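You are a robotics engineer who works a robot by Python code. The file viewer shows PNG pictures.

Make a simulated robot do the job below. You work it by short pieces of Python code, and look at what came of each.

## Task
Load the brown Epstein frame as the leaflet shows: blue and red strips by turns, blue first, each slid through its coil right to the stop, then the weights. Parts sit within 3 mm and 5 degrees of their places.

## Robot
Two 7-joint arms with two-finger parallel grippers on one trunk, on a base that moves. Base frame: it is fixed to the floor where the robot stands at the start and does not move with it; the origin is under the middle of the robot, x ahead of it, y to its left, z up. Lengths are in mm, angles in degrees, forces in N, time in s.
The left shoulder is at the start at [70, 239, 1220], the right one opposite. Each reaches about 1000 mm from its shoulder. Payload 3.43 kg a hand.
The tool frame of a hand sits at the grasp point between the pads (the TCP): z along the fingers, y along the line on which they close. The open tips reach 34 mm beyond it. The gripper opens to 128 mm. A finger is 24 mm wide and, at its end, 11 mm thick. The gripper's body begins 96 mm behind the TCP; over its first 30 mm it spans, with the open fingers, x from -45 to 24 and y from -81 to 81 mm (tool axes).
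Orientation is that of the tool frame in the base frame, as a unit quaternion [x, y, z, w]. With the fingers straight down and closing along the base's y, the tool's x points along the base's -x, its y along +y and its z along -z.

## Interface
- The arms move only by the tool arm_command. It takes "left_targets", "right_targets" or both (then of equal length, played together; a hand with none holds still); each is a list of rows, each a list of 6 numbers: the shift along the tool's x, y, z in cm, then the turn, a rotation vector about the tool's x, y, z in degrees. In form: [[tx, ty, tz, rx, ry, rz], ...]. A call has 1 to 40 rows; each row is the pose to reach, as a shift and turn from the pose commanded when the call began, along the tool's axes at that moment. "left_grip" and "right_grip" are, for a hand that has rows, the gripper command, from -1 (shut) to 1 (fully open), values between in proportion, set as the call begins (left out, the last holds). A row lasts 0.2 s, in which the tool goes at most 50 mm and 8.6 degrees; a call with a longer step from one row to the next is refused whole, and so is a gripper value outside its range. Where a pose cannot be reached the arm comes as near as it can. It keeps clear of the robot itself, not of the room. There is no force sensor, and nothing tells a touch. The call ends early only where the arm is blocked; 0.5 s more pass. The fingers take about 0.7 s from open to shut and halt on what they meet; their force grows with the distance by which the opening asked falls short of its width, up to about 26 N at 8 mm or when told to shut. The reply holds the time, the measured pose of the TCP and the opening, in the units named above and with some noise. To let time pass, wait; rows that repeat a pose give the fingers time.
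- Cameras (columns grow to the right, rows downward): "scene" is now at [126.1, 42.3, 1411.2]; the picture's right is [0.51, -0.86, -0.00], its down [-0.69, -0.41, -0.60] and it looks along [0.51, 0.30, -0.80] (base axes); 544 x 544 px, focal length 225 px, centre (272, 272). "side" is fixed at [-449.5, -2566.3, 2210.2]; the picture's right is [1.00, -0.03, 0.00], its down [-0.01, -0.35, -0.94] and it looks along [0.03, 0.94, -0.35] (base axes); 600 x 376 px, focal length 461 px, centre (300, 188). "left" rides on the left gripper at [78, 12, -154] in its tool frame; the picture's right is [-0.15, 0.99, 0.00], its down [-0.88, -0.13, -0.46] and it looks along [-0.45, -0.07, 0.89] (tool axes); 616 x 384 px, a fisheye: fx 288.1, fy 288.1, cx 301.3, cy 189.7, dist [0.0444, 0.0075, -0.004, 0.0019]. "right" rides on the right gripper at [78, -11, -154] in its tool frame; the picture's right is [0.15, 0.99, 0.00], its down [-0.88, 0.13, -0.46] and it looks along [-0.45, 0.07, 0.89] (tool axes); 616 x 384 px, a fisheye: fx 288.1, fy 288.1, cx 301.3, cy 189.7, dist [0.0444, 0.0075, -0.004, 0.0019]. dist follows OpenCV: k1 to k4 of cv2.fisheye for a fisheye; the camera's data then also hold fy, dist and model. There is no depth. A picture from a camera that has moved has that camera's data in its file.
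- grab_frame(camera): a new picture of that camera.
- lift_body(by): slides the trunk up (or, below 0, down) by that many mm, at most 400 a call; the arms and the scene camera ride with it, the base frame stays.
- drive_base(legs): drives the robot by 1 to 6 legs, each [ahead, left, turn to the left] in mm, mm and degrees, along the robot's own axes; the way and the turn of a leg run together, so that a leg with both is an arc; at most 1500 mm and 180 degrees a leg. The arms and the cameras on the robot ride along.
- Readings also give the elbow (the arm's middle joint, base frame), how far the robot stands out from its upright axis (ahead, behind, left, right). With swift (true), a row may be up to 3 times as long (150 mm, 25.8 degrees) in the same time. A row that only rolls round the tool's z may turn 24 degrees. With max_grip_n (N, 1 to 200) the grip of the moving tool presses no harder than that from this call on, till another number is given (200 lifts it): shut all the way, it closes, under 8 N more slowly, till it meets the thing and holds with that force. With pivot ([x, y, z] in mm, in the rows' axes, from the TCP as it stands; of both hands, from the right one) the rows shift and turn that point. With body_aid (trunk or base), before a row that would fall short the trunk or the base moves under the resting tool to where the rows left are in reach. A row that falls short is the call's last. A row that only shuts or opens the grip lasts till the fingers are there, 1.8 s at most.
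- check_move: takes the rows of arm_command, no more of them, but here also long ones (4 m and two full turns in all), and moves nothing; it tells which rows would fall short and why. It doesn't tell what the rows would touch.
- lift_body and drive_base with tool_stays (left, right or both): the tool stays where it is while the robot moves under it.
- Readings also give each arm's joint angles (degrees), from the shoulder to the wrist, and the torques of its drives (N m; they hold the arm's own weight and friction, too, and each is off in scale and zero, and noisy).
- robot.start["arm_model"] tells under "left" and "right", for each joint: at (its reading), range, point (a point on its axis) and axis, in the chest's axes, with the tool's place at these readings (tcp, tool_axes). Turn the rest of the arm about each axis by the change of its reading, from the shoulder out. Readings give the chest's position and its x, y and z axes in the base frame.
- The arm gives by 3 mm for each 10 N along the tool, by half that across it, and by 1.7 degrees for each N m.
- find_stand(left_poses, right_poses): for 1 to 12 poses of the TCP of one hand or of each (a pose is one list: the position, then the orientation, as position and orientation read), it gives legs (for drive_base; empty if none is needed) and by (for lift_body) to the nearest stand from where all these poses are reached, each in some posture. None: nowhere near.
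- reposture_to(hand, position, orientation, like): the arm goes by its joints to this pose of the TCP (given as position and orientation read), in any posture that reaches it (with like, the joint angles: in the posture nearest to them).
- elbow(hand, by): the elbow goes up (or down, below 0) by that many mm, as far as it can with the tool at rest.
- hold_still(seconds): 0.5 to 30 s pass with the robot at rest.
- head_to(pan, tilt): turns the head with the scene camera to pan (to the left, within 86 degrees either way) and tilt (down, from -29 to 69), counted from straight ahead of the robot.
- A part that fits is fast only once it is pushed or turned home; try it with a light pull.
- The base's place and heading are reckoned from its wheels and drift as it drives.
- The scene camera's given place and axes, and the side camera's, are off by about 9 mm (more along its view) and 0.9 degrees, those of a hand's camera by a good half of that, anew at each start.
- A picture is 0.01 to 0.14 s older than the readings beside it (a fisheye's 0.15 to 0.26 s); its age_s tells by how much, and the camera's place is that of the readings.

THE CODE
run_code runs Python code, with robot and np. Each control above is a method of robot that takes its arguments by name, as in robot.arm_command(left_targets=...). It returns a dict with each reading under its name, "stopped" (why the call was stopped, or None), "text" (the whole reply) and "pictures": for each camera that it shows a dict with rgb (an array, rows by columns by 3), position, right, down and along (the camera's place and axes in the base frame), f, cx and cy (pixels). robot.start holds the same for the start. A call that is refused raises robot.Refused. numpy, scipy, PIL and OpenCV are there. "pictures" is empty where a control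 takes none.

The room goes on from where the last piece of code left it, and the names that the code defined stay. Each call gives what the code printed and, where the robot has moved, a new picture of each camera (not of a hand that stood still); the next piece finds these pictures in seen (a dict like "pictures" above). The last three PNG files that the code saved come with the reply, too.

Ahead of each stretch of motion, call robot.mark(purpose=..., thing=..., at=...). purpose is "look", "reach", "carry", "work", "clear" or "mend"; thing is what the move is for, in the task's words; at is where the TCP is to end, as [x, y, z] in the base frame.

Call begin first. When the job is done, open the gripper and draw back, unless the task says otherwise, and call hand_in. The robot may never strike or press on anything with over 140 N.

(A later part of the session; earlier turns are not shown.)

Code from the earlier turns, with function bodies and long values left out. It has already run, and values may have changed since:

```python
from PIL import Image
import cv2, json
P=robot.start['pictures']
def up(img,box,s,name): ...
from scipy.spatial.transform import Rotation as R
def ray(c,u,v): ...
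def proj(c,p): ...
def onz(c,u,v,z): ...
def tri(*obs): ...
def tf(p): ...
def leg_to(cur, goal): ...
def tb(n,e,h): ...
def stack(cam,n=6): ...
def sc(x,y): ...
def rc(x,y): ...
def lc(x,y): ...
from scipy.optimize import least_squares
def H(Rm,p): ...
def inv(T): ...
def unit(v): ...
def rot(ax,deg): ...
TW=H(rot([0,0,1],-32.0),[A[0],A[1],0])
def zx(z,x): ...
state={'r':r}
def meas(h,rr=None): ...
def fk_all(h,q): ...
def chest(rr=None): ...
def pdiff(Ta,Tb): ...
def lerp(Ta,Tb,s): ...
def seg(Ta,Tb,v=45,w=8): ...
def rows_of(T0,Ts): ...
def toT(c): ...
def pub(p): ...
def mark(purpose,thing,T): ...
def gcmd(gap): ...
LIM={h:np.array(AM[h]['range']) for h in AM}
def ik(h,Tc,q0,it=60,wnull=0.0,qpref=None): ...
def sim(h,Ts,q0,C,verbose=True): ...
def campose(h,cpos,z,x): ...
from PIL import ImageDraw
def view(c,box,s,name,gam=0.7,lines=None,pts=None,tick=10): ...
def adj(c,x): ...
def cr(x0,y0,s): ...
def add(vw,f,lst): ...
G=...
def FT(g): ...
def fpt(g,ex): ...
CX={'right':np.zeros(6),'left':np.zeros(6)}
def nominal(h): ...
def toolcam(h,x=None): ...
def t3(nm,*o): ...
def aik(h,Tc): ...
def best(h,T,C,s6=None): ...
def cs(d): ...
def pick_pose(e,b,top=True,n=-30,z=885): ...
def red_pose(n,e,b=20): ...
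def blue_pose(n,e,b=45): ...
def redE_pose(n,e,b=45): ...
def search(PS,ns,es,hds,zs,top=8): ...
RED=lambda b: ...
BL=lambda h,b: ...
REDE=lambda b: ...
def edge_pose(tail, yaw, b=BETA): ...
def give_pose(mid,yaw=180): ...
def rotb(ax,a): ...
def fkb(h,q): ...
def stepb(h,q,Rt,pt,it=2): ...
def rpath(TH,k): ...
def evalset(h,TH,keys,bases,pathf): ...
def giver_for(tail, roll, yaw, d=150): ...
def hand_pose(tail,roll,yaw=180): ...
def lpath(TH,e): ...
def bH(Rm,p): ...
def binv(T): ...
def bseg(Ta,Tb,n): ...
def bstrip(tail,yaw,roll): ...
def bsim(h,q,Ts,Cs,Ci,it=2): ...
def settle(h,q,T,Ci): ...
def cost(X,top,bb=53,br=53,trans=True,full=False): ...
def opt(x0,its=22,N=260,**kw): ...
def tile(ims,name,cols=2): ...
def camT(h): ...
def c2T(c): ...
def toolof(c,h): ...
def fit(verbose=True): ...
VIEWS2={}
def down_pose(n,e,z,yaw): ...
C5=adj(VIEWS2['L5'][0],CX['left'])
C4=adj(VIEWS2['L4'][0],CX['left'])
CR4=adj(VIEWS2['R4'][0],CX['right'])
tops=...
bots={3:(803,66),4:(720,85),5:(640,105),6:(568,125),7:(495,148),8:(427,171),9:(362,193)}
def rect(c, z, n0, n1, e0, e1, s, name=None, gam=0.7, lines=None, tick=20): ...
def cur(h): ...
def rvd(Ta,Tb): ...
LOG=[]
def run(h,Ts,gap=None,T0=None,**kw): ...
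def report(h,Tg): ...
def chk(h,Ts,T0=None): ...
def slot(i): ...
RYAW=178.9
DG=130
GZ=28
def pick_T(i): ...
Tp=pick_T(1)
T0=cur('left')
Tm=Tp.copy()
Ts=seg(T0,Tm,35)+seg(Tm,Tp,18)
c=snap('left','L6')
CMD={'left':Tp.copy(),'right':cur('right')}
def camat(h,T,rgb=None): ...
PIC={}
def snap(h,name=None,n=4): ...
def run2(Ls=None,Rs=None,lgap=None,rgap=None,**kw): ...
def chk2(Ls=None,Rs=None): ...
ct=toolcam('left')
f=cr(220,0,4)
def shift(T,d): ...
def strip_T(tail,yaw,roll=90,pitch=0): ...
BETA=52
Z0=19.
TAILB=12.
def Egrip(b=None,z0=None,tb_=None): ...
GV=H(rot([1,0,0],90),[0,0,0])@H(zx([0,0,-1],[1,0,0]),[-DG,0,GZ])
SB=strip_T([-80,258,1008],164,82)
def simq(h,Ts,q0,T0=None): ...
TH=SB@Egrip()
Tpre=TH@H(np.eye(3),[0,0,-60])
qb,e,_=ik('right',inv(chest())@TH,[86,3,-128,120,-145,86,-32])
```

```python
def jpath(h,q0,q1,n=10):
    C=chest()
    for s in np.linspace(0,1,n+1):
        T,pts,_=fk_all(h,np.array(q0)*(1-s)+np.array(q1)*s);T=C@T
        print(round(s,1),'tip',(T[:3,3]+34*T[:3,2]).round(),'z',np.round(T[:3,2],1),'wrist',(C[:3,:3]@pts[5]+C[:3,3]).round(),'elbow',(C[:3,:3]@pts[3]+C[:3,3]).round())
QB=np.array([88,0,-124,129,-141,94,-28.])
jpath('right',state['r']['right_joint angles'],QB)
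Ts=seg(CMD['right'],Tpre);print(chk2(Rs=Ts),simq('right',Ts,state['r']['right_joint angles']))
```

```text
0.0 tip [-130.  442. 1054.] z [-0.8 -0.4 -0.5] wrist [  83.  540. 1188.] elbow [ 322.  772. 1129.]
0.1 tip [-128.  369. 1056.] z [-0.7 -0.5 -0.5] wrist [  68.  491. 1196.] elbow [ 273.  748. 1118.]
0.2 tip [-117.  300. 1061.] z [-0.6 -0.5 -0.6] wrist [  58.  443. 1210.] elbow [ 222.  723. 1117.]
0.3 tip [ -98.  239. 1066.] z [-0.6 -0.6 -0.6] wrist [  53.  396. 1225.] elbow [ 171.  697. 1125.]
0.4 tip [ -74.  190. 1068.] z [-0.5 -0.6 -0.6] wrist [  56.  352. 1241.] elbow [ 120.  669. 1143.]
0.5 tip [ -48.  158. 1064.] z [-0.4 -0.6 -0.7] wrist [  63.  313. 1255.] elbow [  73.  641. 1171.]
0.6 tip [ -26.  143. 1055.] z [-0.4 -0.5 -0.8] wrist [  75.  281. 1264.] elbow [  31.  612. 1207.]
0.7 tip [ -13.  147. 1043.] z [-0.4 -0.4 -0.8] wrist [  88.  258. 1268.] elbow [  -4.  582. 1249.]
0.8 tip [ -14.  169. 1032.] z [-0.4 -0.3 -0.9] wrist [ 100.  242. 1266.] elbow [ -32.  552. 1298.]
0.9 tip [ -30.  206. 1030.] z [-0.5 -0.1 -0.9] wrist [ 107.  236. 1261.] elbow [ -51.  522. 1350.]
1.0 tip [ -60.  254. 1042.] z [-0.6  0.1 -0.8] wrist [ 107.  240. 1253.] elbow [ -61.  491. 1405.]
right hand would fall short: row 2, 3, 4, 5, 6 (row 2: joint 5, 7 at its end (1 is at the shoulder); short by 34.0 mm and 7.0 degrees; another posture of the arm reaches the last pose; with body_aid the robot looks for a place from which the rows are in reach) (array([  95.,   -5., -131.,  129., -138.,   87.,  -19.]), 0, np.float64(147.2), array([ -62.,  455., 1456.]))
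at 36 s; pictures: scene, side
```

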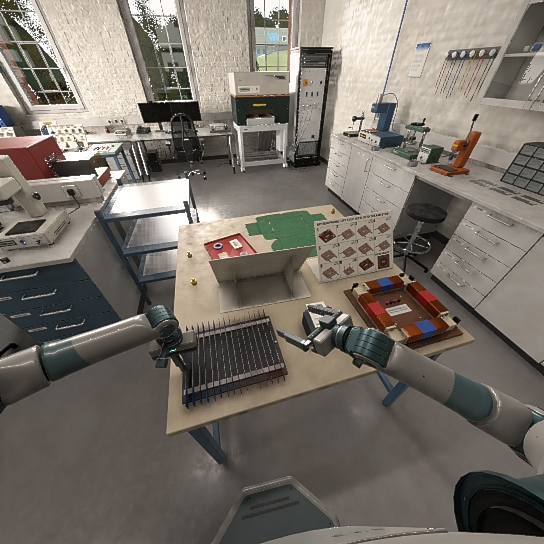

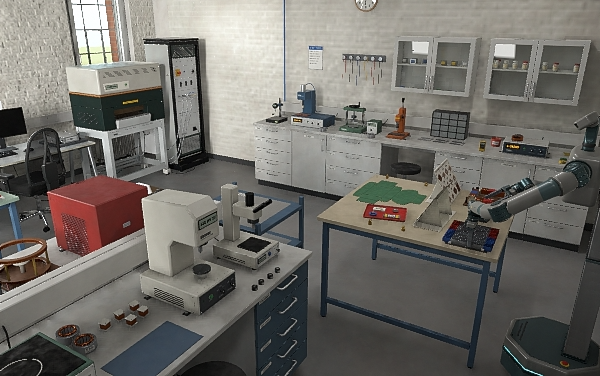

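```python
def repo(h,T,like):
    Tb=TW@T
    rr=robot.reposture_to(hand=h,position=[float(x) for x in Tb[:3,3]],orientation=[float(x) for x in R.from_matrix(Tb[:3,:3]).as_quat()],like=[float(x) for x in like])
    state['r']=rr;CMD[h]=T.copy();report(h,T);return rr
def spline(Ts,v=45,w=8.0,ease=True):
    # rounded path through poses Ts[0..], sampled so that no row exceeds v mm or w degrees
    D=[];
    for a,b in zip(Ts[:-1],Ts[1:]):D+=seg(a,b,2,.4)
    D=[Ts[0]]+D;p=np.array([T[:3,3] for T in D]);q=R.from_matrix([T[:3,:3] for T in D]).as_quat()
    for i in range(1,len(q)):
        if q[i]@q[i-1]<0:q[i]*=-1
    X=np.c_[p,q];k=min(8,len(X)-1);Xp=np.vstack([2*X[0]-X[k:0:-1],X,2*X[-1]-X[-2:-k-2:-1]])
    ker=np.hanning(2*k+3)[1:-1];ker/=ker.sum();X=np.stack([np.convolve(Xp[:,j],ker,'valid') for j in range(7)],1)
    Rs=R.from_quat(X[:,3:]);ds=np.maximum(np.linalg.norm(np.diff(X[:,:3],axis=0),axis=1)/v,np.degrees((Rs[:-1].inv()*Rs[1:]).magnitude())/w)+1e-9
    s=np.r_[0,np.cumsum(ds)];n=int(np.ceil(s[-1]+(1 if ease else 0)))
    wts=np.ones(n)
    if ease and n>2:wts[0]=wts[-1]=.5
    u=np.cumsum(wts)/wts.sum()*s[-1];Y=np.stack([np.interp(u,s,X[:,j]) for j in range(7)],1)
    out=[H(R.from_quat(y[3:]).as_matrix(),y[:3]) for y in Y];out[-1]=Ts[-1].copy();return out
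mark('reach','tail of blue strip 1',TH)
repo('right',Tpre,QB)
mark('reach','blue strip 1',Tp)
run2(lgap=0)
snap('left','L7')
mark('carry','blue strip 1 to the right hand',SB@GV)
Ls=spline([CMD['left'],shift(Tp,[0,0,60]),lerp(shift(Tp,[0,0,110]),SB@GV,.3),SB@GV]);t=chk2(Ls);print(len(Ls),t)
if 'short' not in t: run2(Ls,rgap=48)
```

```text
right t=41.0 stopped None at [ -43.   256.9 1070.2] err [-0.6  0.7  0.6] [0.01, -0.04, 0.18] read-cam [ 0.6 -0.4 -0.3] gap 128.2 q [88, 1, -123, 130, -141, 96, -28]
left t=41.7 stopped None at [-165.5   66.1  908.5] err [-1.1 -0.1 -1.5] [0.4, -0.03, -0.07] read-cam [-0.2  1.1  0.8] gap 0.1 q [58, 39, -88, 96, 63, -74, 65]
13 every row is in reach
left t=45.5 stopped None at [-212.7  266.7 1012.6] err [-0.1 -0.5  0.7] [0.24, -0.02, 0.02] read-cam [-0.1 -1.2  1.1] gap 0.0 q [42, 21, -52, 56, 131, -74, -12]
right t=45.5 stopped None at [ -43.3  256.2 1069.2] err [-0.9 -0.1 -0.4] [0.13, 0.18, 0.12] read-cam [0.8 0.3 0.6] gap 47.6 q [88, 0, -124, 130, -141, 96, -27]
at 45 s; pictures: scene, right, left, side
```

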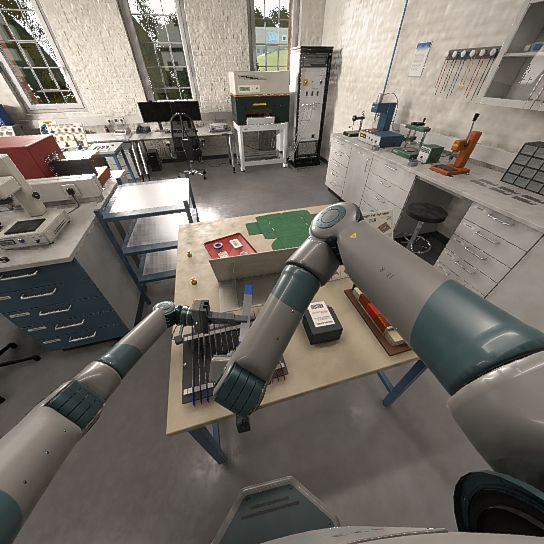

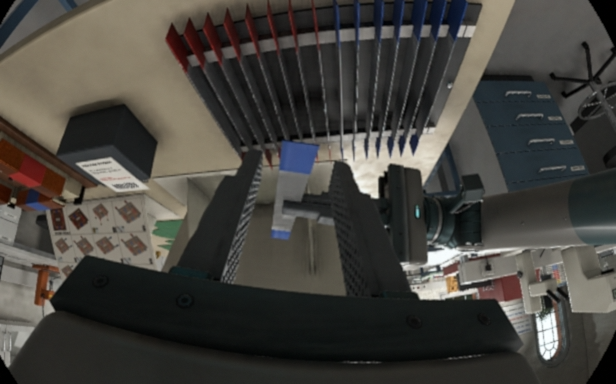

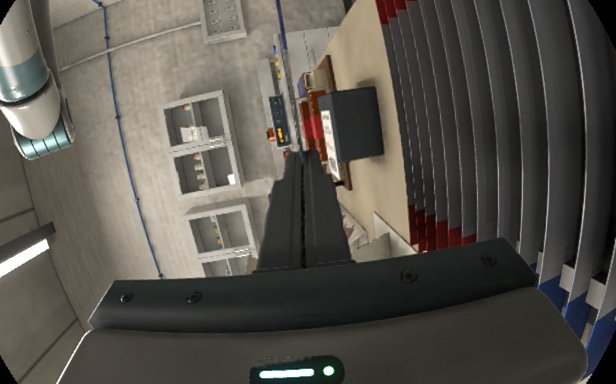

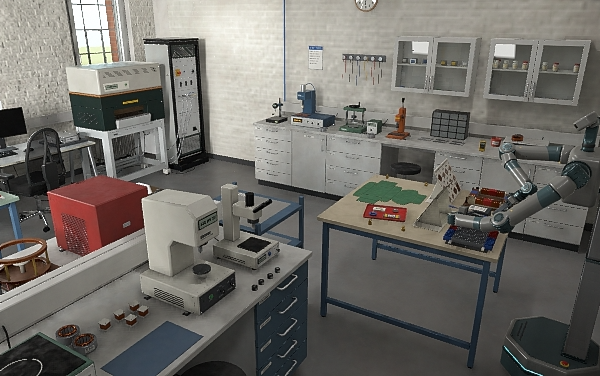

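```python
SL=300.
def strip_lines(S,col=(0,255,0),z=.5):
    g=lambda x,y:(S@np.array([x,y,z,1]))[:3]
    return [(g(0,-15),g(0,15),col),(g(-SL,-15),g(-SL,15),col),(g(0,-15),g(-SL,-15),col),(g(0,15),g(-SL,15),col),(g(-50,-15),g(-50,15),col),(g(-SL+50,-15),g(-SL+50,15),col)]
c=snap('right','H1');cl=snap('left','H1L')
tile([view(c,(255,130,335,250),9,None),view(c,(255,130,335,250),9,None,lines=strip_lines(SB))],'a.png')
tile([view(cl,(255,0,335,160),7,None),view(cl,(255,0,335,160),7,None,lines=strip_lines(SB))],'b.png')
```

```text
at 45 s; pictures: a.png, b.png
```

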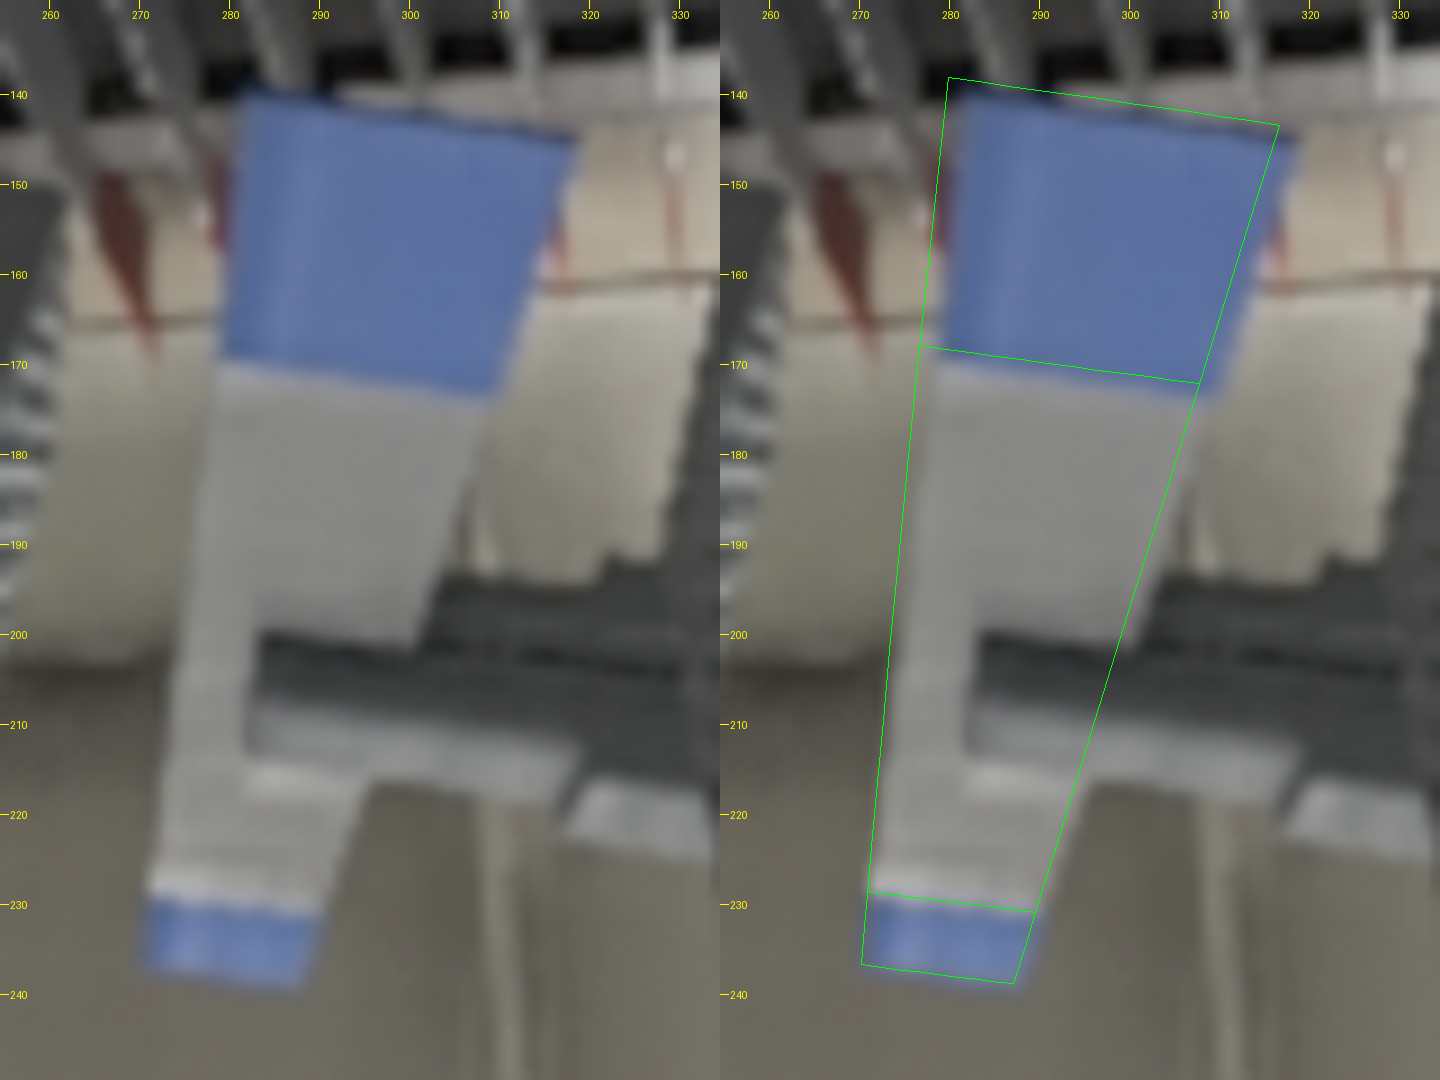

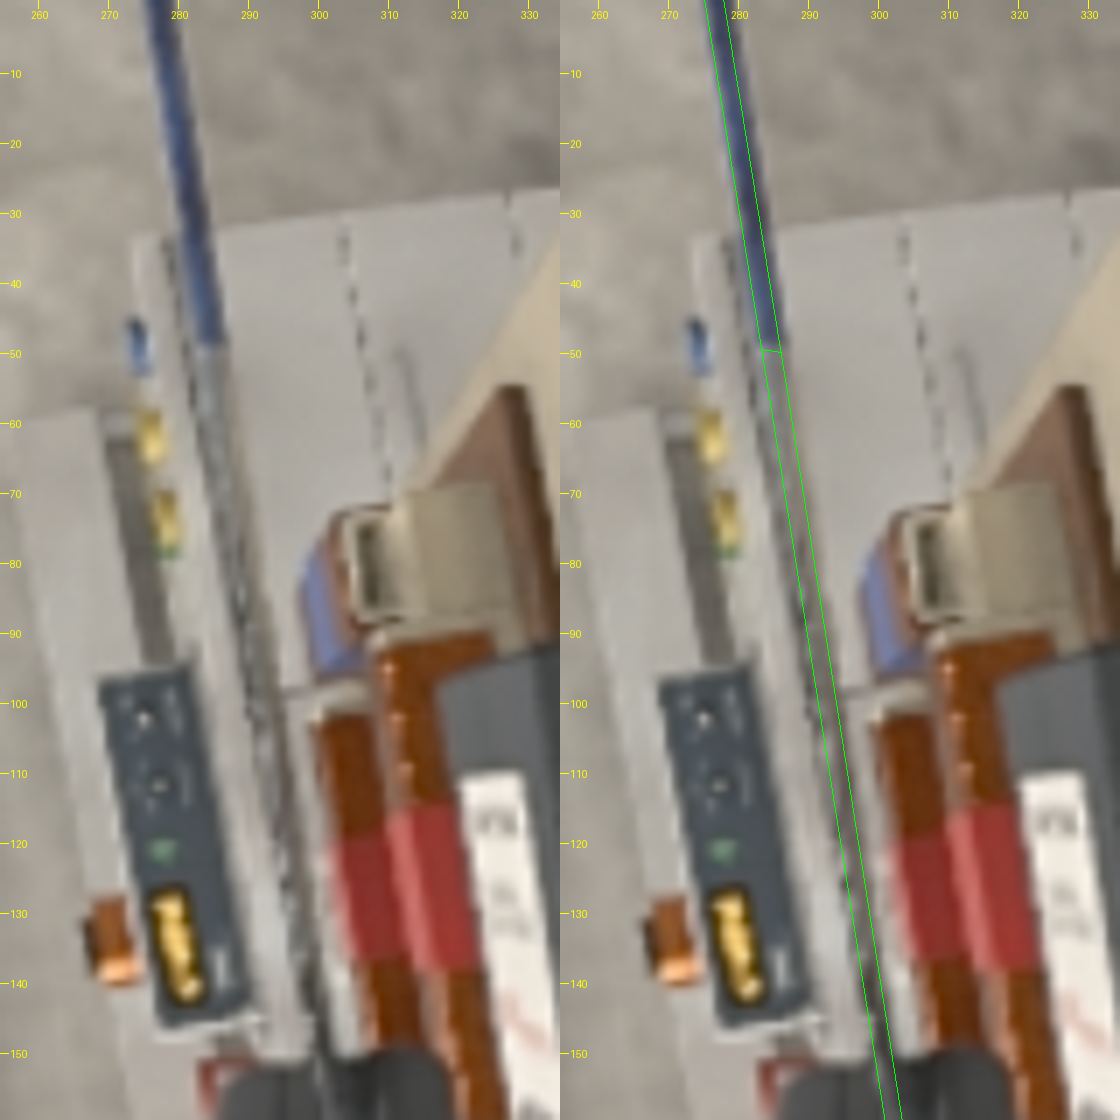

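```python
from scipy.ndimage import map_coordinates,gaussian_filter
def chroma(c,col):
    a=c['rgb'].astype(float);s=a.sum(2)+40
    return (a[...,2]-a[...,0])/s*300 if col=='b' else (a[...,0]-a[...,1])/s*300
def edge_find(img,uv,nrm,rng=3.,sign=0):
    # sub-pixel edge along the normal; img 2D or 3D
    t=np.arange(-rng-1,rng+1.01,.25);pts=uv[:,None,:]+t[None,:,None]*nrm[:,None,:];tg=np.stack([-nrm[:,1],nrm[:,0]],1)
    im=img if img.ndim==3 else img[...,None];prof=0
    for o in(-1,0,1):
        p=pts+o*tg[:,None,:]*.8
        prof=prof+np.stack([map_coordinates(im[...,k],[p[...,1],p[...,0]],order=1,mode='nearest') for k in range(im.shape[2])],-1)/3
    g=prof[:,6:]-prof[:,:-6];tt=t[3:-3]
    g=np.linalg.norm(g,axis=2) if sign==0 else np.clip(sign*g[...,0],0,None)
    i=np.argmax(g*np.exp(-(tt/(rng*1.5))**2/2),1);off=np.zeros(len(uv));st=g[np.arange(len(uv)),i]
    for k in range(len(uv)):
        w=np.clip(g[k]-.55*st[k],0,None)*(np.abs(tt-tt[i[k]])<=1.5);off[k]=(w*tt).sum()/max(w.sum(),1e-9)
    return off,st
def dS(S,x): return S@H(rot([0,0,1],x[3])@rot([0,1,0],x[4]),x[:3])
def strip_fit(c,S,col,prior=(2,2,2,.7,.7),parts=('tail','nose'),sides=(-15,15),verbose=True,extra=None):
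    img=chroma(c,col);segs=[]
    for part in parts:
        x0,x1=(0,-50) if part=='tail' else (-SL+50,-SL)
        if part!='tailb':
            for y in sides:segs.append(((x0-5,y),(x1+5,y),(x0-25,0),5 if part=='tail' else 3))
        if part=='tail':segs+=[((x0,-11),(x0,11),(x0-25,0),6),((x1,-11),(x1,11),(x0-25,0),6)]
        elif part=='nose':segs+=[((x0,-9),(x0,9),(x0-25,0),4),((x1,-9),(x1,9),(x0-25,0),4)]
        else:segs+=[((-50,-9),(-50,9),(-25,0),6)]
    Pm=[];Pd=[];Pin=[]
    for a,b,ins,n in segs:
        a=np.array(a,float);b=np.array(b,float)
        for s in np.linspace(0,1,n):
            p=a*(1-s)+b*s;zz=0. if (p[0]==0) else .5;Pm.append([*p,zz,1]);Pd.append([*(p+unit(b-a)),zz,1]);Pin.append([*ins,.5,1])
    Pm,Pd,Pin=map(np.array,(Pm,Pd,Pin));x=np.zeros(5)
    for rng in(4,2.5,1.75):
        T=dS(S,x);pr=lambda Pp,T=T:proj(c,(Pp@T.T)[:,:3]);uv=pr(Pm);d=pr(Pd)-uv;nr=np.stack([-d[:,1],d[:,0]],1);nr/=np.linalg.norm(nr,axis=1)[:,None]
        nr*=np.sign(((pr(Pin)-uv)*nr).sum(1))[:,None]
        off,st=edge_find(img,uv,nr,rng,1);tgt=uv+off[:,None]*nr;w=np.clip(st/np.median(st),0,1)
        def res(x):return np.r_[w*((proj(c,(Pm@dS(S,x).T)[:,:3])-tgt)*nr).sum(1)/.5,x/np.array(prior)]
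        s=least_squares(res,x,loss='soft_l1');x=s.x
    T=dS(S,x);e=res(x)[:-5]*.5
    if verbose:print('strip fit',np.round(x,2).tolist(),'rms %.2f'%np.sqrt((e**2).mean()),'tail',(inv(S)@T)[:3,3],'nose',(inv(S)@T@[-SL,0,0,1])[:3]+[SL,0,0],'str %.0f'%np.median(st))
    return T
S1f=strip_fit(PIC['H1'],SB,'b')
view(PIC['H1'],(255,130,335,250),9,'a.png',lines=strip_lines(S1f))
```

```text
strip fit [0.45, -1.94, 1.65, -0.22, -0.03] rms 0.26 tail [ 0.5 -1.9  1.7] nose [ 0.5 -0.8  1.5] str 32
at 45 s; pictures: a.png
```

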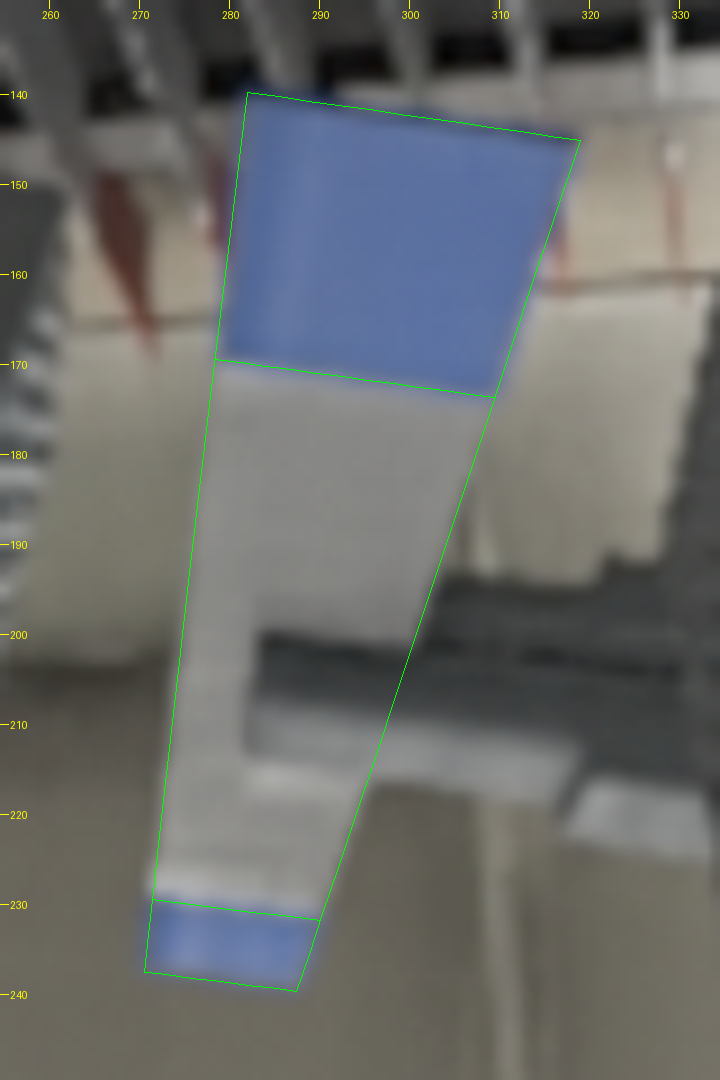

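```python
TH=S1f@Egrip()
mark('reach','tail of blue strip 1',TH)
run2(Rs=spline([CMD['right'],TH],v=30))
c0=snap('right','H1a')
run2(rgap=0)
c1=snap('right','H1b')
mark('clear','blue strip 1',CMD['left'])
run2(lgap=12)
c2=snap('right','H1c');cl=snap('left')
tile([view(c,(250,150,350,290),5,None,lines=strip_lines(S1f)) for c in(c0,c1,c2)],'a.png',3)
view(cl,(255,0,345,280),4,'b.png',lines=strip_lines(S1f))
print(state['r']['text'])
```

```text
right t=46.5 stopped None at [ -80.3  259.9 1024.7] err [-0.6  1.6 -0.1] [0.27, 0.13, -0.13] read-cam [ 1.4 -0.3  0. ] gap 47.6 q [85, 2, -127, 122, -145, 89, -31]
right t=47.1 stopped None at [ -80.4  259.5 1024.7] err [-0.7  1.2 -0.1] [-0.03, 0.13, -0.24] read-cam [ 1.4 -0.3 -0.1] gap 29.2 q [85, 2, -127, 122, -145, 89, -31]
left t=47.8 stopped None at [-212.8  266.6 1012.1] err [-0.1 -0.5  0.2] [0.19, -0.02, -0.1] read-cam [-1.1  0.3  1.5] gap 12.0 q [42, 21, -52, 56, 130, -74, -11]
clock: 47.8
left_position: [788.1, 181.7, 1013.6]
left_orientation: [0.688, -0.308, 0.268, -0.6]
left_finger_gap: 12.0
left_joint angles: [42.4, 20.9, -52.1, 55.6, 130.5, -74.5, -11.4]
left_joint torques: [22.29, 3.31, 11.85, 4.54, 0.77, 0.36, 0.14]
left_elbow: [790.4, -249.3, 1147.2]
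right_position: [898.3, 103.6, 1024.4]
right_orientation: [0.852, -0.407, -0.322, -0.071]
right_finger_gap: 29.2
right_joint angles: [85.3, 1.9, -126.7, 121.8, -145.2, 88.9, -30.9]
right_joint torques: [24.47, -2.98, 8.98, 3.43, -0.84, 0.3, -0.24]
right_elbow: [1046.1, 300.5, 1382.0]
left joints allow a turn about the tool's z of: [160.0, -190.0]
trunk travel left (down, up): [-914.0, 26.0]
robot x, y, heading: [1297.3, -182.3, 142.4]
stands out: [720.0, 299.0, 455.0, 314.0]
chest position: [1294.3, -178.6, 1434.2]
chest axes: [[-0.7916, 0.611, -0.0043], [-0.611, -0.7916, -0.0007], [-0.0039, 0.0021, 1.0]]
head pan, tilt: [-10.1, 42.0]
at 48 s; pictures: scene, right, left, side, a.png, b.png
```

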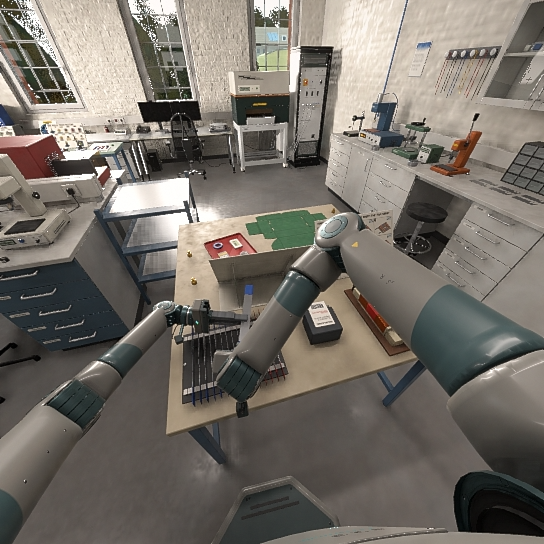

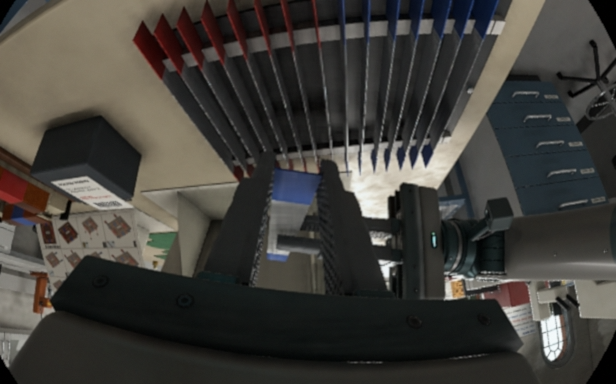

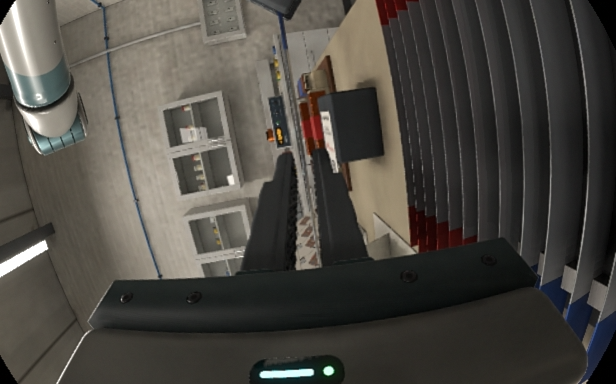

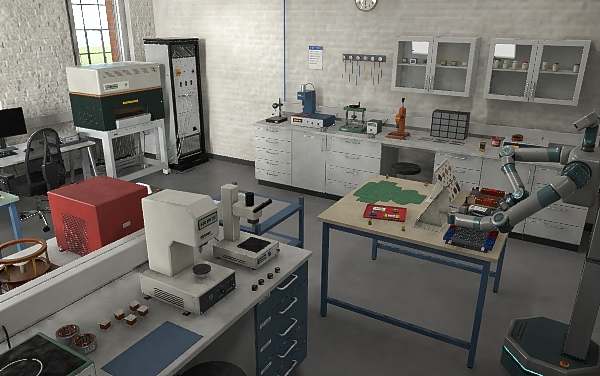

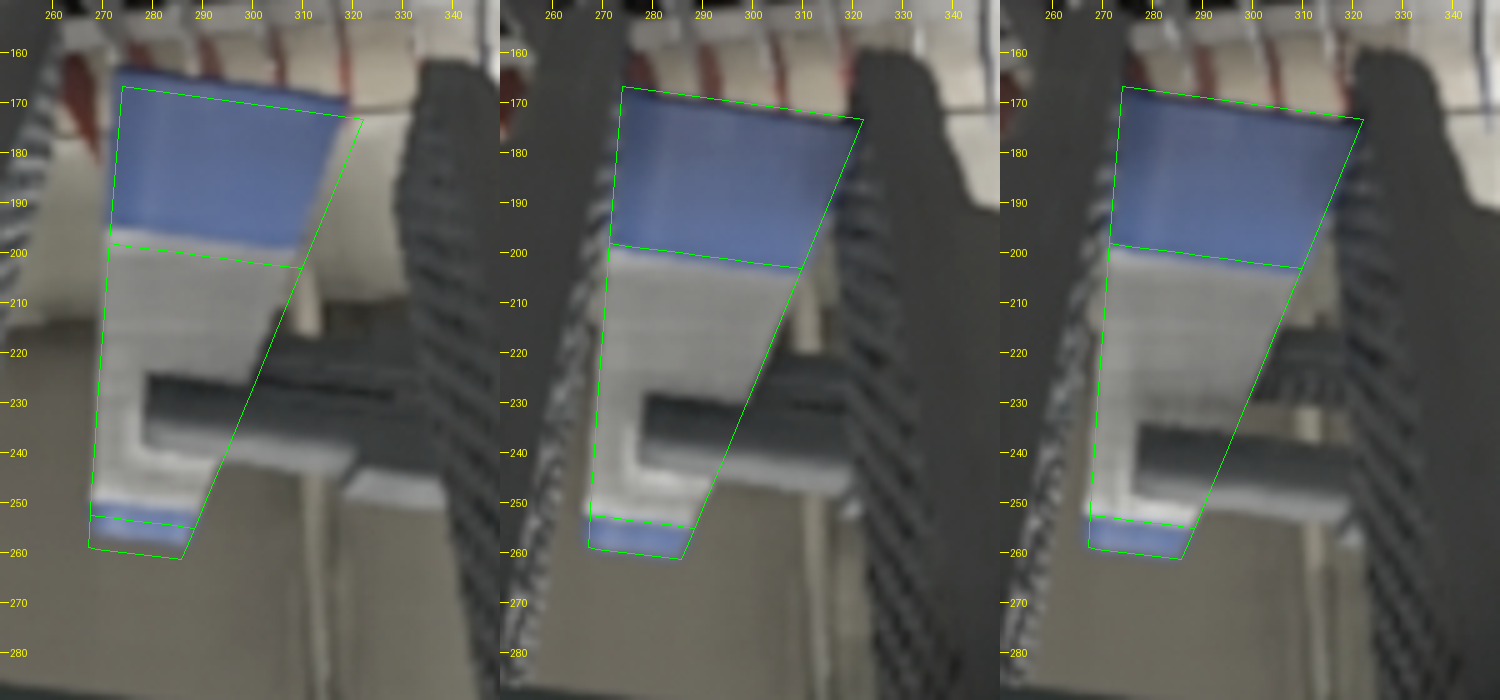

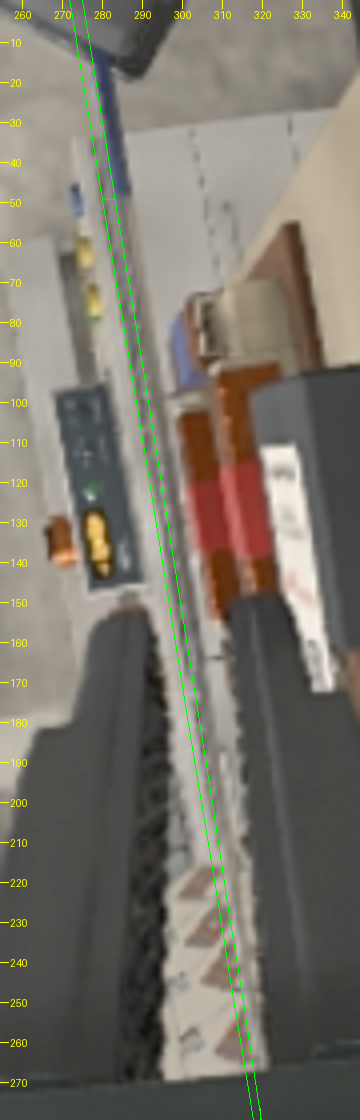

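```python
def tr(x=0,y=0,z=0): return H(np.eye(3),[x,y,z])
def coil_T(k,g=None):
    g=g or G;s=g['s'];c,yw={'bn':((s,0),90),'bf':((-s,0),90),'rl':((0,-s),180),'rr':((0,s),180)}[k]
    return FT(g)@H(rot([0,0,1],yw-180),[c[0],c[1],g['zb']])
def S_at(k,u,h,dy=0,rise=0): return coil_T(k)@tr(SL-u,dy,h+.5)@H(rot([0,1,0],np.degrees(rise/SL)),[0,0,0])
for nm in('H1b','H1c'):Sf=strip_fit(PIC[nm],S1f,'b')
INH=inv(CMD['right'])@Sf
print(INH,inv(Egrip()))
Sdes=S_at('bn',-155,9);Ta=Sdes@inv(INH)
T0=CMD['right'];lat=Sf[:3,1]
Rs=spline([T0,shift(T0,lat*30),shift(lerp(T0,Ta,.8),[0,0,38]),Ta]);Rs+=[Rs[-1]]*2
L0=CMD['left'];Lh=shift(pick_T(2),[0,0,95])
Ls=spline([L0,L0@tr(z=-45),Lh])
print(len(Rs),len(Ls),chk2(Ls,Rs),simq('right',Rs,state['r']['right_joint angles']),simq('left',Ls,state['r']['left_joint angles']))
for T in Rs[::2]:S=T@INH;print(S[:3,3],(S@[-SL,0,0,1])[:3])
```

```text
strip fit [-0.18, -0.43, 1.04, -0.35, -0.11] rms 0.26 tail [-0.2 -0.4  1. ] nose [-0.2  1.4  0.5] str 28
strip fit [-0.25, -0.36, 1.02, -0.35, -0.08] rms 0.27 tail [-0.2 -0.4  1. ] nose [-0.2  1.4  0.6] str 28
[[ 0.8  0.  -0.6  8.6]
 [ 0.  -1.  -0.   0.4]
 [-0.6 -0.  -0.8 11. ]
 [ 0.   0.   0.   1. ]] [[ 0.8  0.  -0.6  9.5]
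 [ 0.  -1.  -0.   0. ]
 [-0.6  0.  -0.8 11.6]
 [ 0.   0.   0.   1. ]]
13 13 every row is in reach (array([  71.,   20., -118.,  101., -119.,  100.,   -3.]), 12, np.float64(0.0), array([  -7.,  630., 1287.])) (array([ 66.,  40., -87., 104.,  69., -83.,  70.]), 32, np.float64(0.0), array([ -26., -217., 1293.]))
[ -74.1  277.3 1007.8] [-361.5  363.1 1006.8]
[-68.8 324.5 998.3] [-324.1  482.   993. ]
[-65.4 366.2 989.5] [-268.2  587.1  982. ]
[-61.9 407.8 980.6] [-196.9  675.7  973.7]
[-57.9 450.9 961.9] [-114.8  745.4  958.1]
[-53.4 487.7 916.6] [-48.8 787.7 916.6]
[-53.4 487.7 916.6] [-48.8 787.7 916.6]
at 48 s; pictures: scene, side
```

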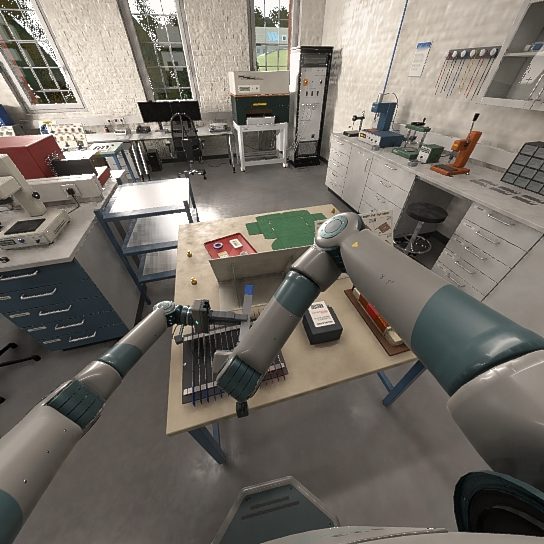

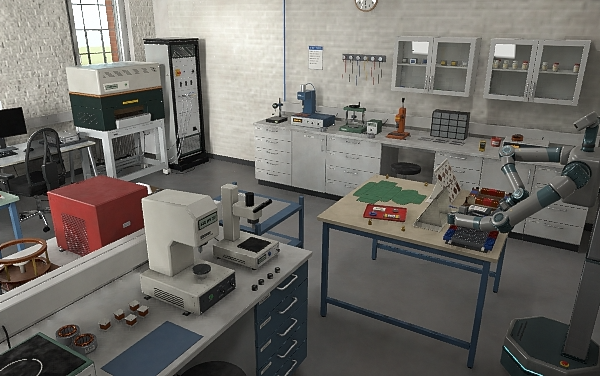

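```python
mark('carry','blue strip 1 to the near blue coil',Ta)
run2(Ls,Rs)
c=snap('right','I1');cl=snap('left','L8')
def frame_lines(g=None,col=(255,255,0)):
    g=g or G;L=[];bo,bi,zb,zp,tl,tw,zt,s,iw,zr,hp=[g[k] for k in 'bo bi zb zp tl tw zt s iw zr hp'.split()]
    def poly(ps,close=True):
        ps=[fpt(g,p) for p in ps]
        for i in range(len(ps)-(0 if close else 1)):L.append((ps[i],ps[(i+1)%len(ps)],col))
    poly([(hp,hp,zp),(hp,-hp,zp),(-hp,-hp,zp),(-hp,hp,zp)])
    for a in(1,-1):
        for b in(1,-1):
            poly([(a*bo,b*bo,zb),(a*bo,b*bi,zb),(a*bi,b*bi,zb),(a*bi,b*bo,zb)]);poly([(a*bo,b*bo,zb),(a*bo,b*bo,zp)],False)
        poly([(a*s-tw,-tl,zb),(a*s-tw,-tl,zt),(a*s+tw,-tl,zt),(a*s+tw,-tl,zb)],False);poly([(a*s-iw,-tl,zb),(a*s-iw,-tl,zr),(a*s+iw,-tl,zr),(a*s+iw,-tl,zb)],False)
        poly([(tl,a*s-tw,zb),(tl,a*s-tw,zt),(tl,a*s+tw,zt),(tl,a*s+tw,zb)],False);poly([(tl,a*s-iw,zb),(tl,a*s-iw,zr),(tl,a*s+iw,zr),(tl,a*s+iw,zb)],False)
    return L
Sf=strip_fit(c,CMD['right']@INH,'b')
tile([view(c,(250,225,330,295),9,None,.55),view(c,(250,225,330,295),9,None,.55,lines=strip_lines(Sf)+frame_lines())],'a.png')
view(c,(0,0,616,384),2,'b.png',lines=frame_lines())
```

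```text
left t=51.4 stopped None at [-165.    87.5 1004.3] err [-0.9  0.3 -0.7] [0.26, -0.03, 0.03] read-cam [ 1.2 -0.1  1.2] gap 12.0 q [66, 40, -87, 105, 69, -83, 70]
right t=51.4 stopped None at [-52.2 488.  931. ] err [0.9 0.2 0.4] [-0.16, -0.1, 0.18] read-cam [-1.1 -0.4  0.3] gap 29.2 q [71, 20, -117, 102, -119, 101, -2]
strip fit [-0.04, 0.35, 0.09, 0.21, -0.39] rms 0.42 tail [-0.   0.4  0.1] nose [-0.  -0.7 -2. ] str 39
at 51 s; pictures: scene, right, left, side, a.png, b.png
```

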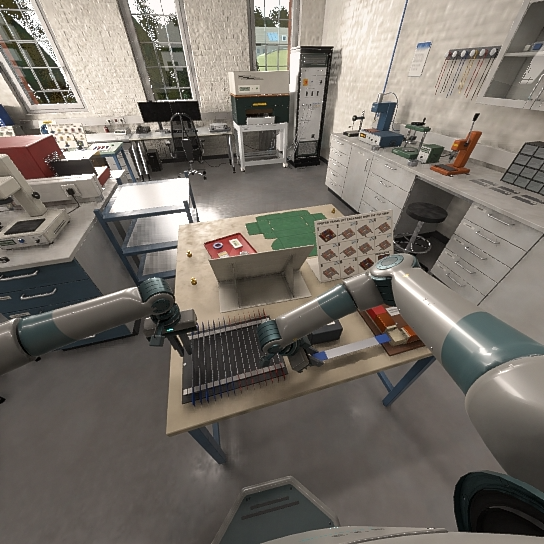

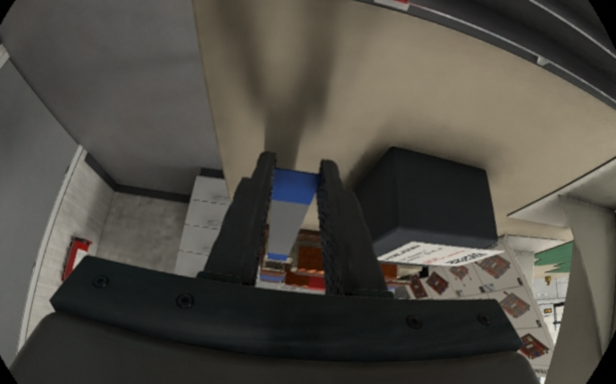

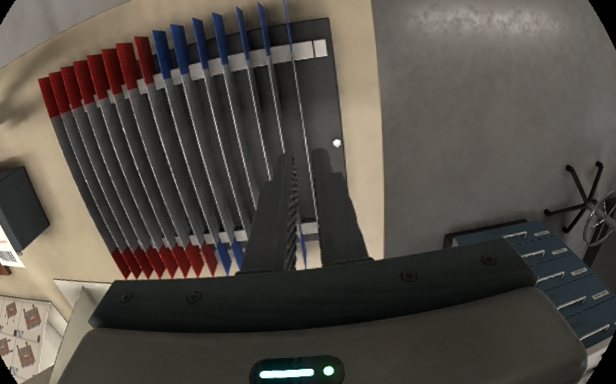

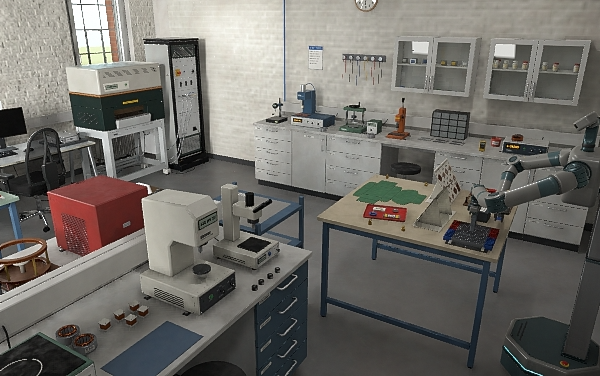

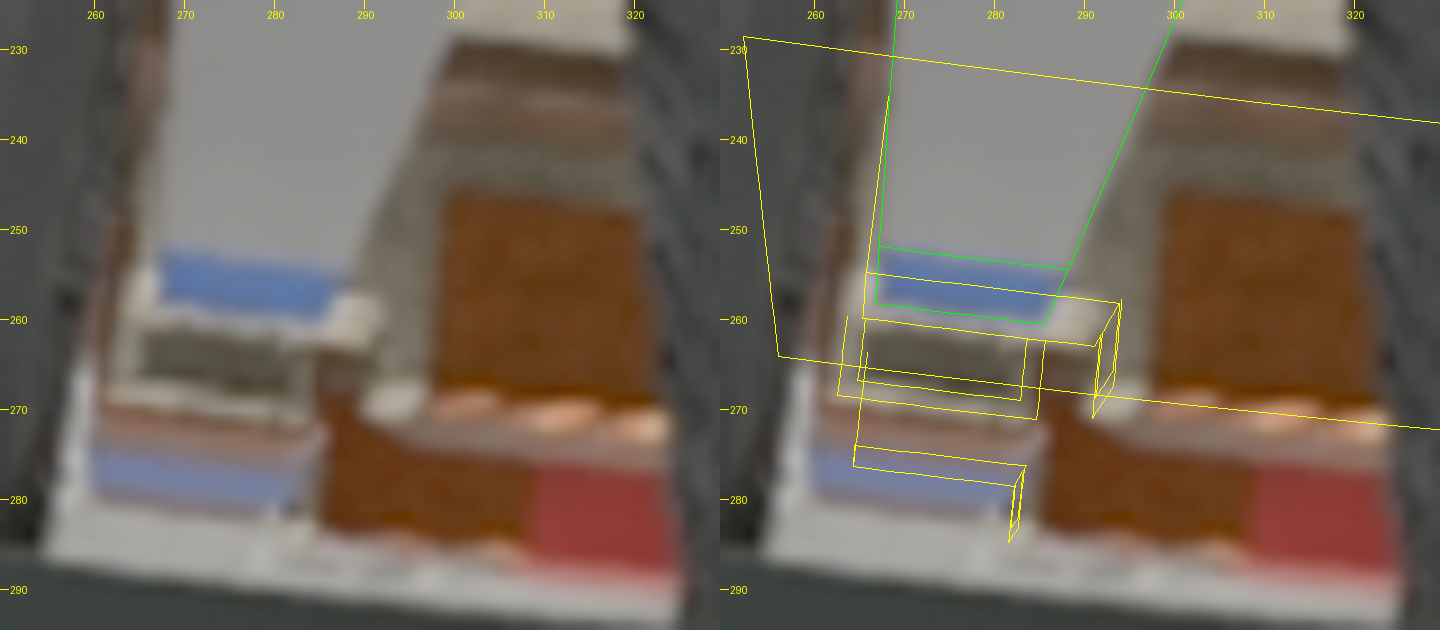

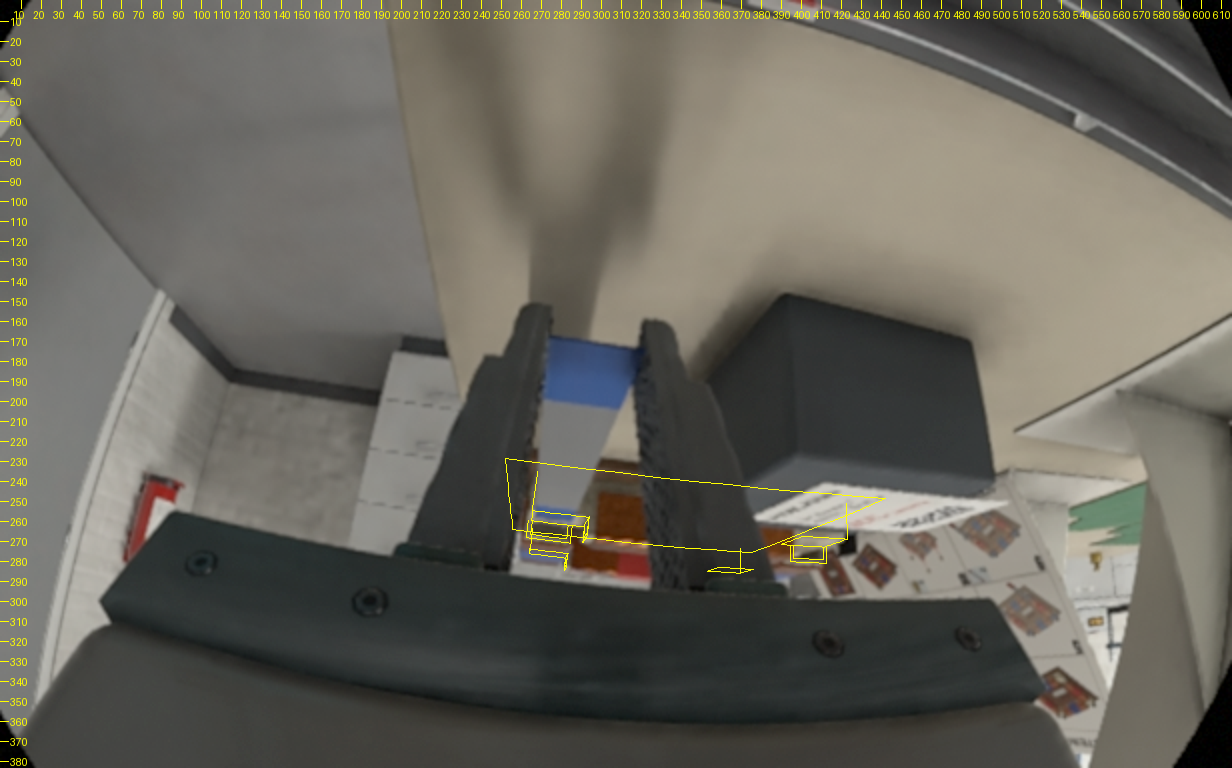

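```python
c=snap('right','I1',n=12)
tile([view(c,(256,246,300,280),16,None,.55,tick=5),view(c,(256,246,300,280),16,None,.55,lines=strip_lines(Sf)+frame_lines(),tick=5)],'a.png')
import matplotlib;matplotlib.use('Agg');import matplotlib.pyplot as plt
def prof(c,T,p0,p1,n=161,avg=(0,0,0),na=5):
    s=np.linspace(0,1,n)[:,None];o=0
    for k in np.linspace(-1,1,na):
        p=np.array(p0)*(1-s)+np.array(p1)*s+k*np.array(avg);uv=proj(c,p@T[:3,:3].T+T[:3,3])
        o=o+np.stack([map_coordinates(c['rgb'][...,j].astype(float),[uv[:,1],uv[:,0]],order=3) for j in range(3)],1)/na
    return o
fig,ax=plt.subplots(2,2,figsize=(14,9));K=coil_T('bn');y=np.linspace(-30,30,161)
def pl(a,x,o,t):
    for j,cc in enumerate('rgb'):a.plot(x,o[:,j],cc)
    a.set_title(t);a.grid(True);a.minorticks_on()
pl(ax[0,0],y,prof(c,K,(95,-30,7),(95,30,7),avg=(0,0,2)),'mouth lateral')
pl(ax[0,1],np.linspace(-10,25,161),prof(c,K,(95,0,-10),(95,0,25),avg=(0,10,0)),'mouth vertical')
S=CMD['right']@INH
pl(ax[1,0],y,prof(c,S,(-280,-30,.5),(-280,30,.5),avg=(8,0,0)),'nose lateral (INH)')
pl(ax[1,1],y,prof(c,S,(-220,-30,.5),(-220,30,.5),avg=(15,0,0)),'strip at 220')
plt.tight_layout();plt.savefig('b.png',dpi=90);plt.close()
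```

```text
Traceback (most recent call last):
  File "code41", line 4, in <module>
    import matplotlib;matplotlib.use('Agg');import matplotlib.pyplot as plt
    ^^^^^^^^^^^^^^^^^
ModuleNotFoundError: No module named 'matplotlib'
at 51 s; pictures: a.png
```

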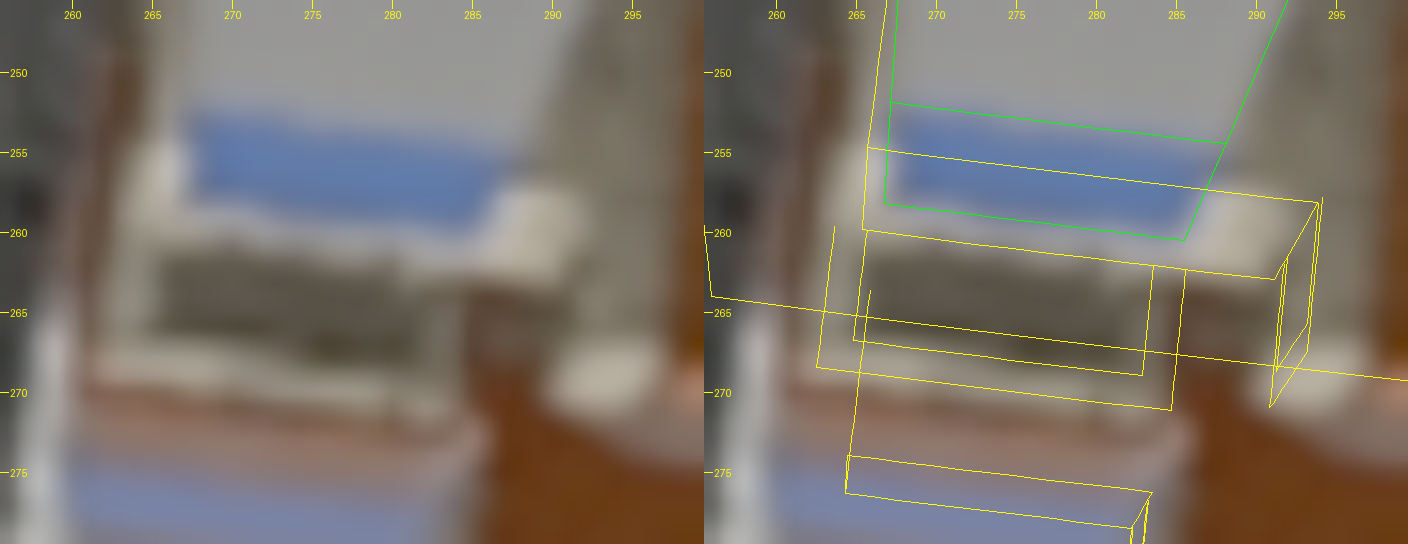

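```python
def prof(c,T,p0,p1,n=161,avg=(0,0,0),na=5):
    s=np.linspace(0,1,n)[:,None];o=0
    for k in np.linspace(-1,1,na):
        p=np.array(p0)*(1-s)+np.array(p1)*s+k*np.array(avg);uv=proj(c,p@T[:3,:3].T+T[:3,3])
        o=o+np.stack([map_coordinates(c['rgb'][...,j].astype(float),[uv[:,1],uv[:,0]],order=3) for j in range(3)],1)/na
    return o
def plot(x,o,title,W=720,Hh=330,step=5):
    im=Image.new('RGB',(W,Hh),(255,255,255));d=ImageDraw.Draw(im);lo_,hi_=o.min()-3,o.max()+3
    X=lambda v:(v-x[0])/(x[-1]-x[0])*(W-20)+10;Y=lambda v:Hh-20-(v-lo_)/(hi_-lo_)*(Hh-40)
    for v in range(int(np.ceil(min(x))),int(max(x))+1):
        d.line([X(v),15,X(v),Hh-18],fill=(170,170,170) if v%step==0 else (238,238,238))
        if v%step==0:d.text((X(v)-6,Hh-15),str(v),fill=(0,0,0))
    for j,cc in enumerate([(255,0,0),(0,150,0),(0,0,255)][:o.shape[1]]):d.line([(X(a),Y(b)) for a,b in zip(x,o[:,j])],fill=cc,width=2)
    d.text((12,2),title+'  range %.0f..%.0f'%(lo_,hi_),fill=(0,0,0));return im
K=coil_T('bn');y=np.linspace(-30,30,161);S=CMD['right']@INH
tile([plot(y,prof(c,K,(95,-30,7),(95,30,7),avg=(0,0,2)),'mouth lateral'),
plot(np.linspace(-10,25,161),prof(c,K,(95,0,-10),(95,0,25),avg=(0,10,0)),'mouth vertical'),
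plot(y,prof(c,S,(-280,-30,.5),(-280,30,.5),avg=(8,0,0)),'nose lateral (INH)'),
plot(y,prof(c,S,(-220,-30,.5),(-220,30,.5),avg=(15,0,0)),'strip at 220'),
plot(y,prof(c,K,(95,-30,22),(95,30,22),avg=(0,0,1)),'winding top'),
plot(y,prof(c,S,(-100,-30,.5),(-100,30,.5),avg=(15,0,0)),'strip at 100')],'b.png')
```

```text
at 51 s; pictures: b.png
```

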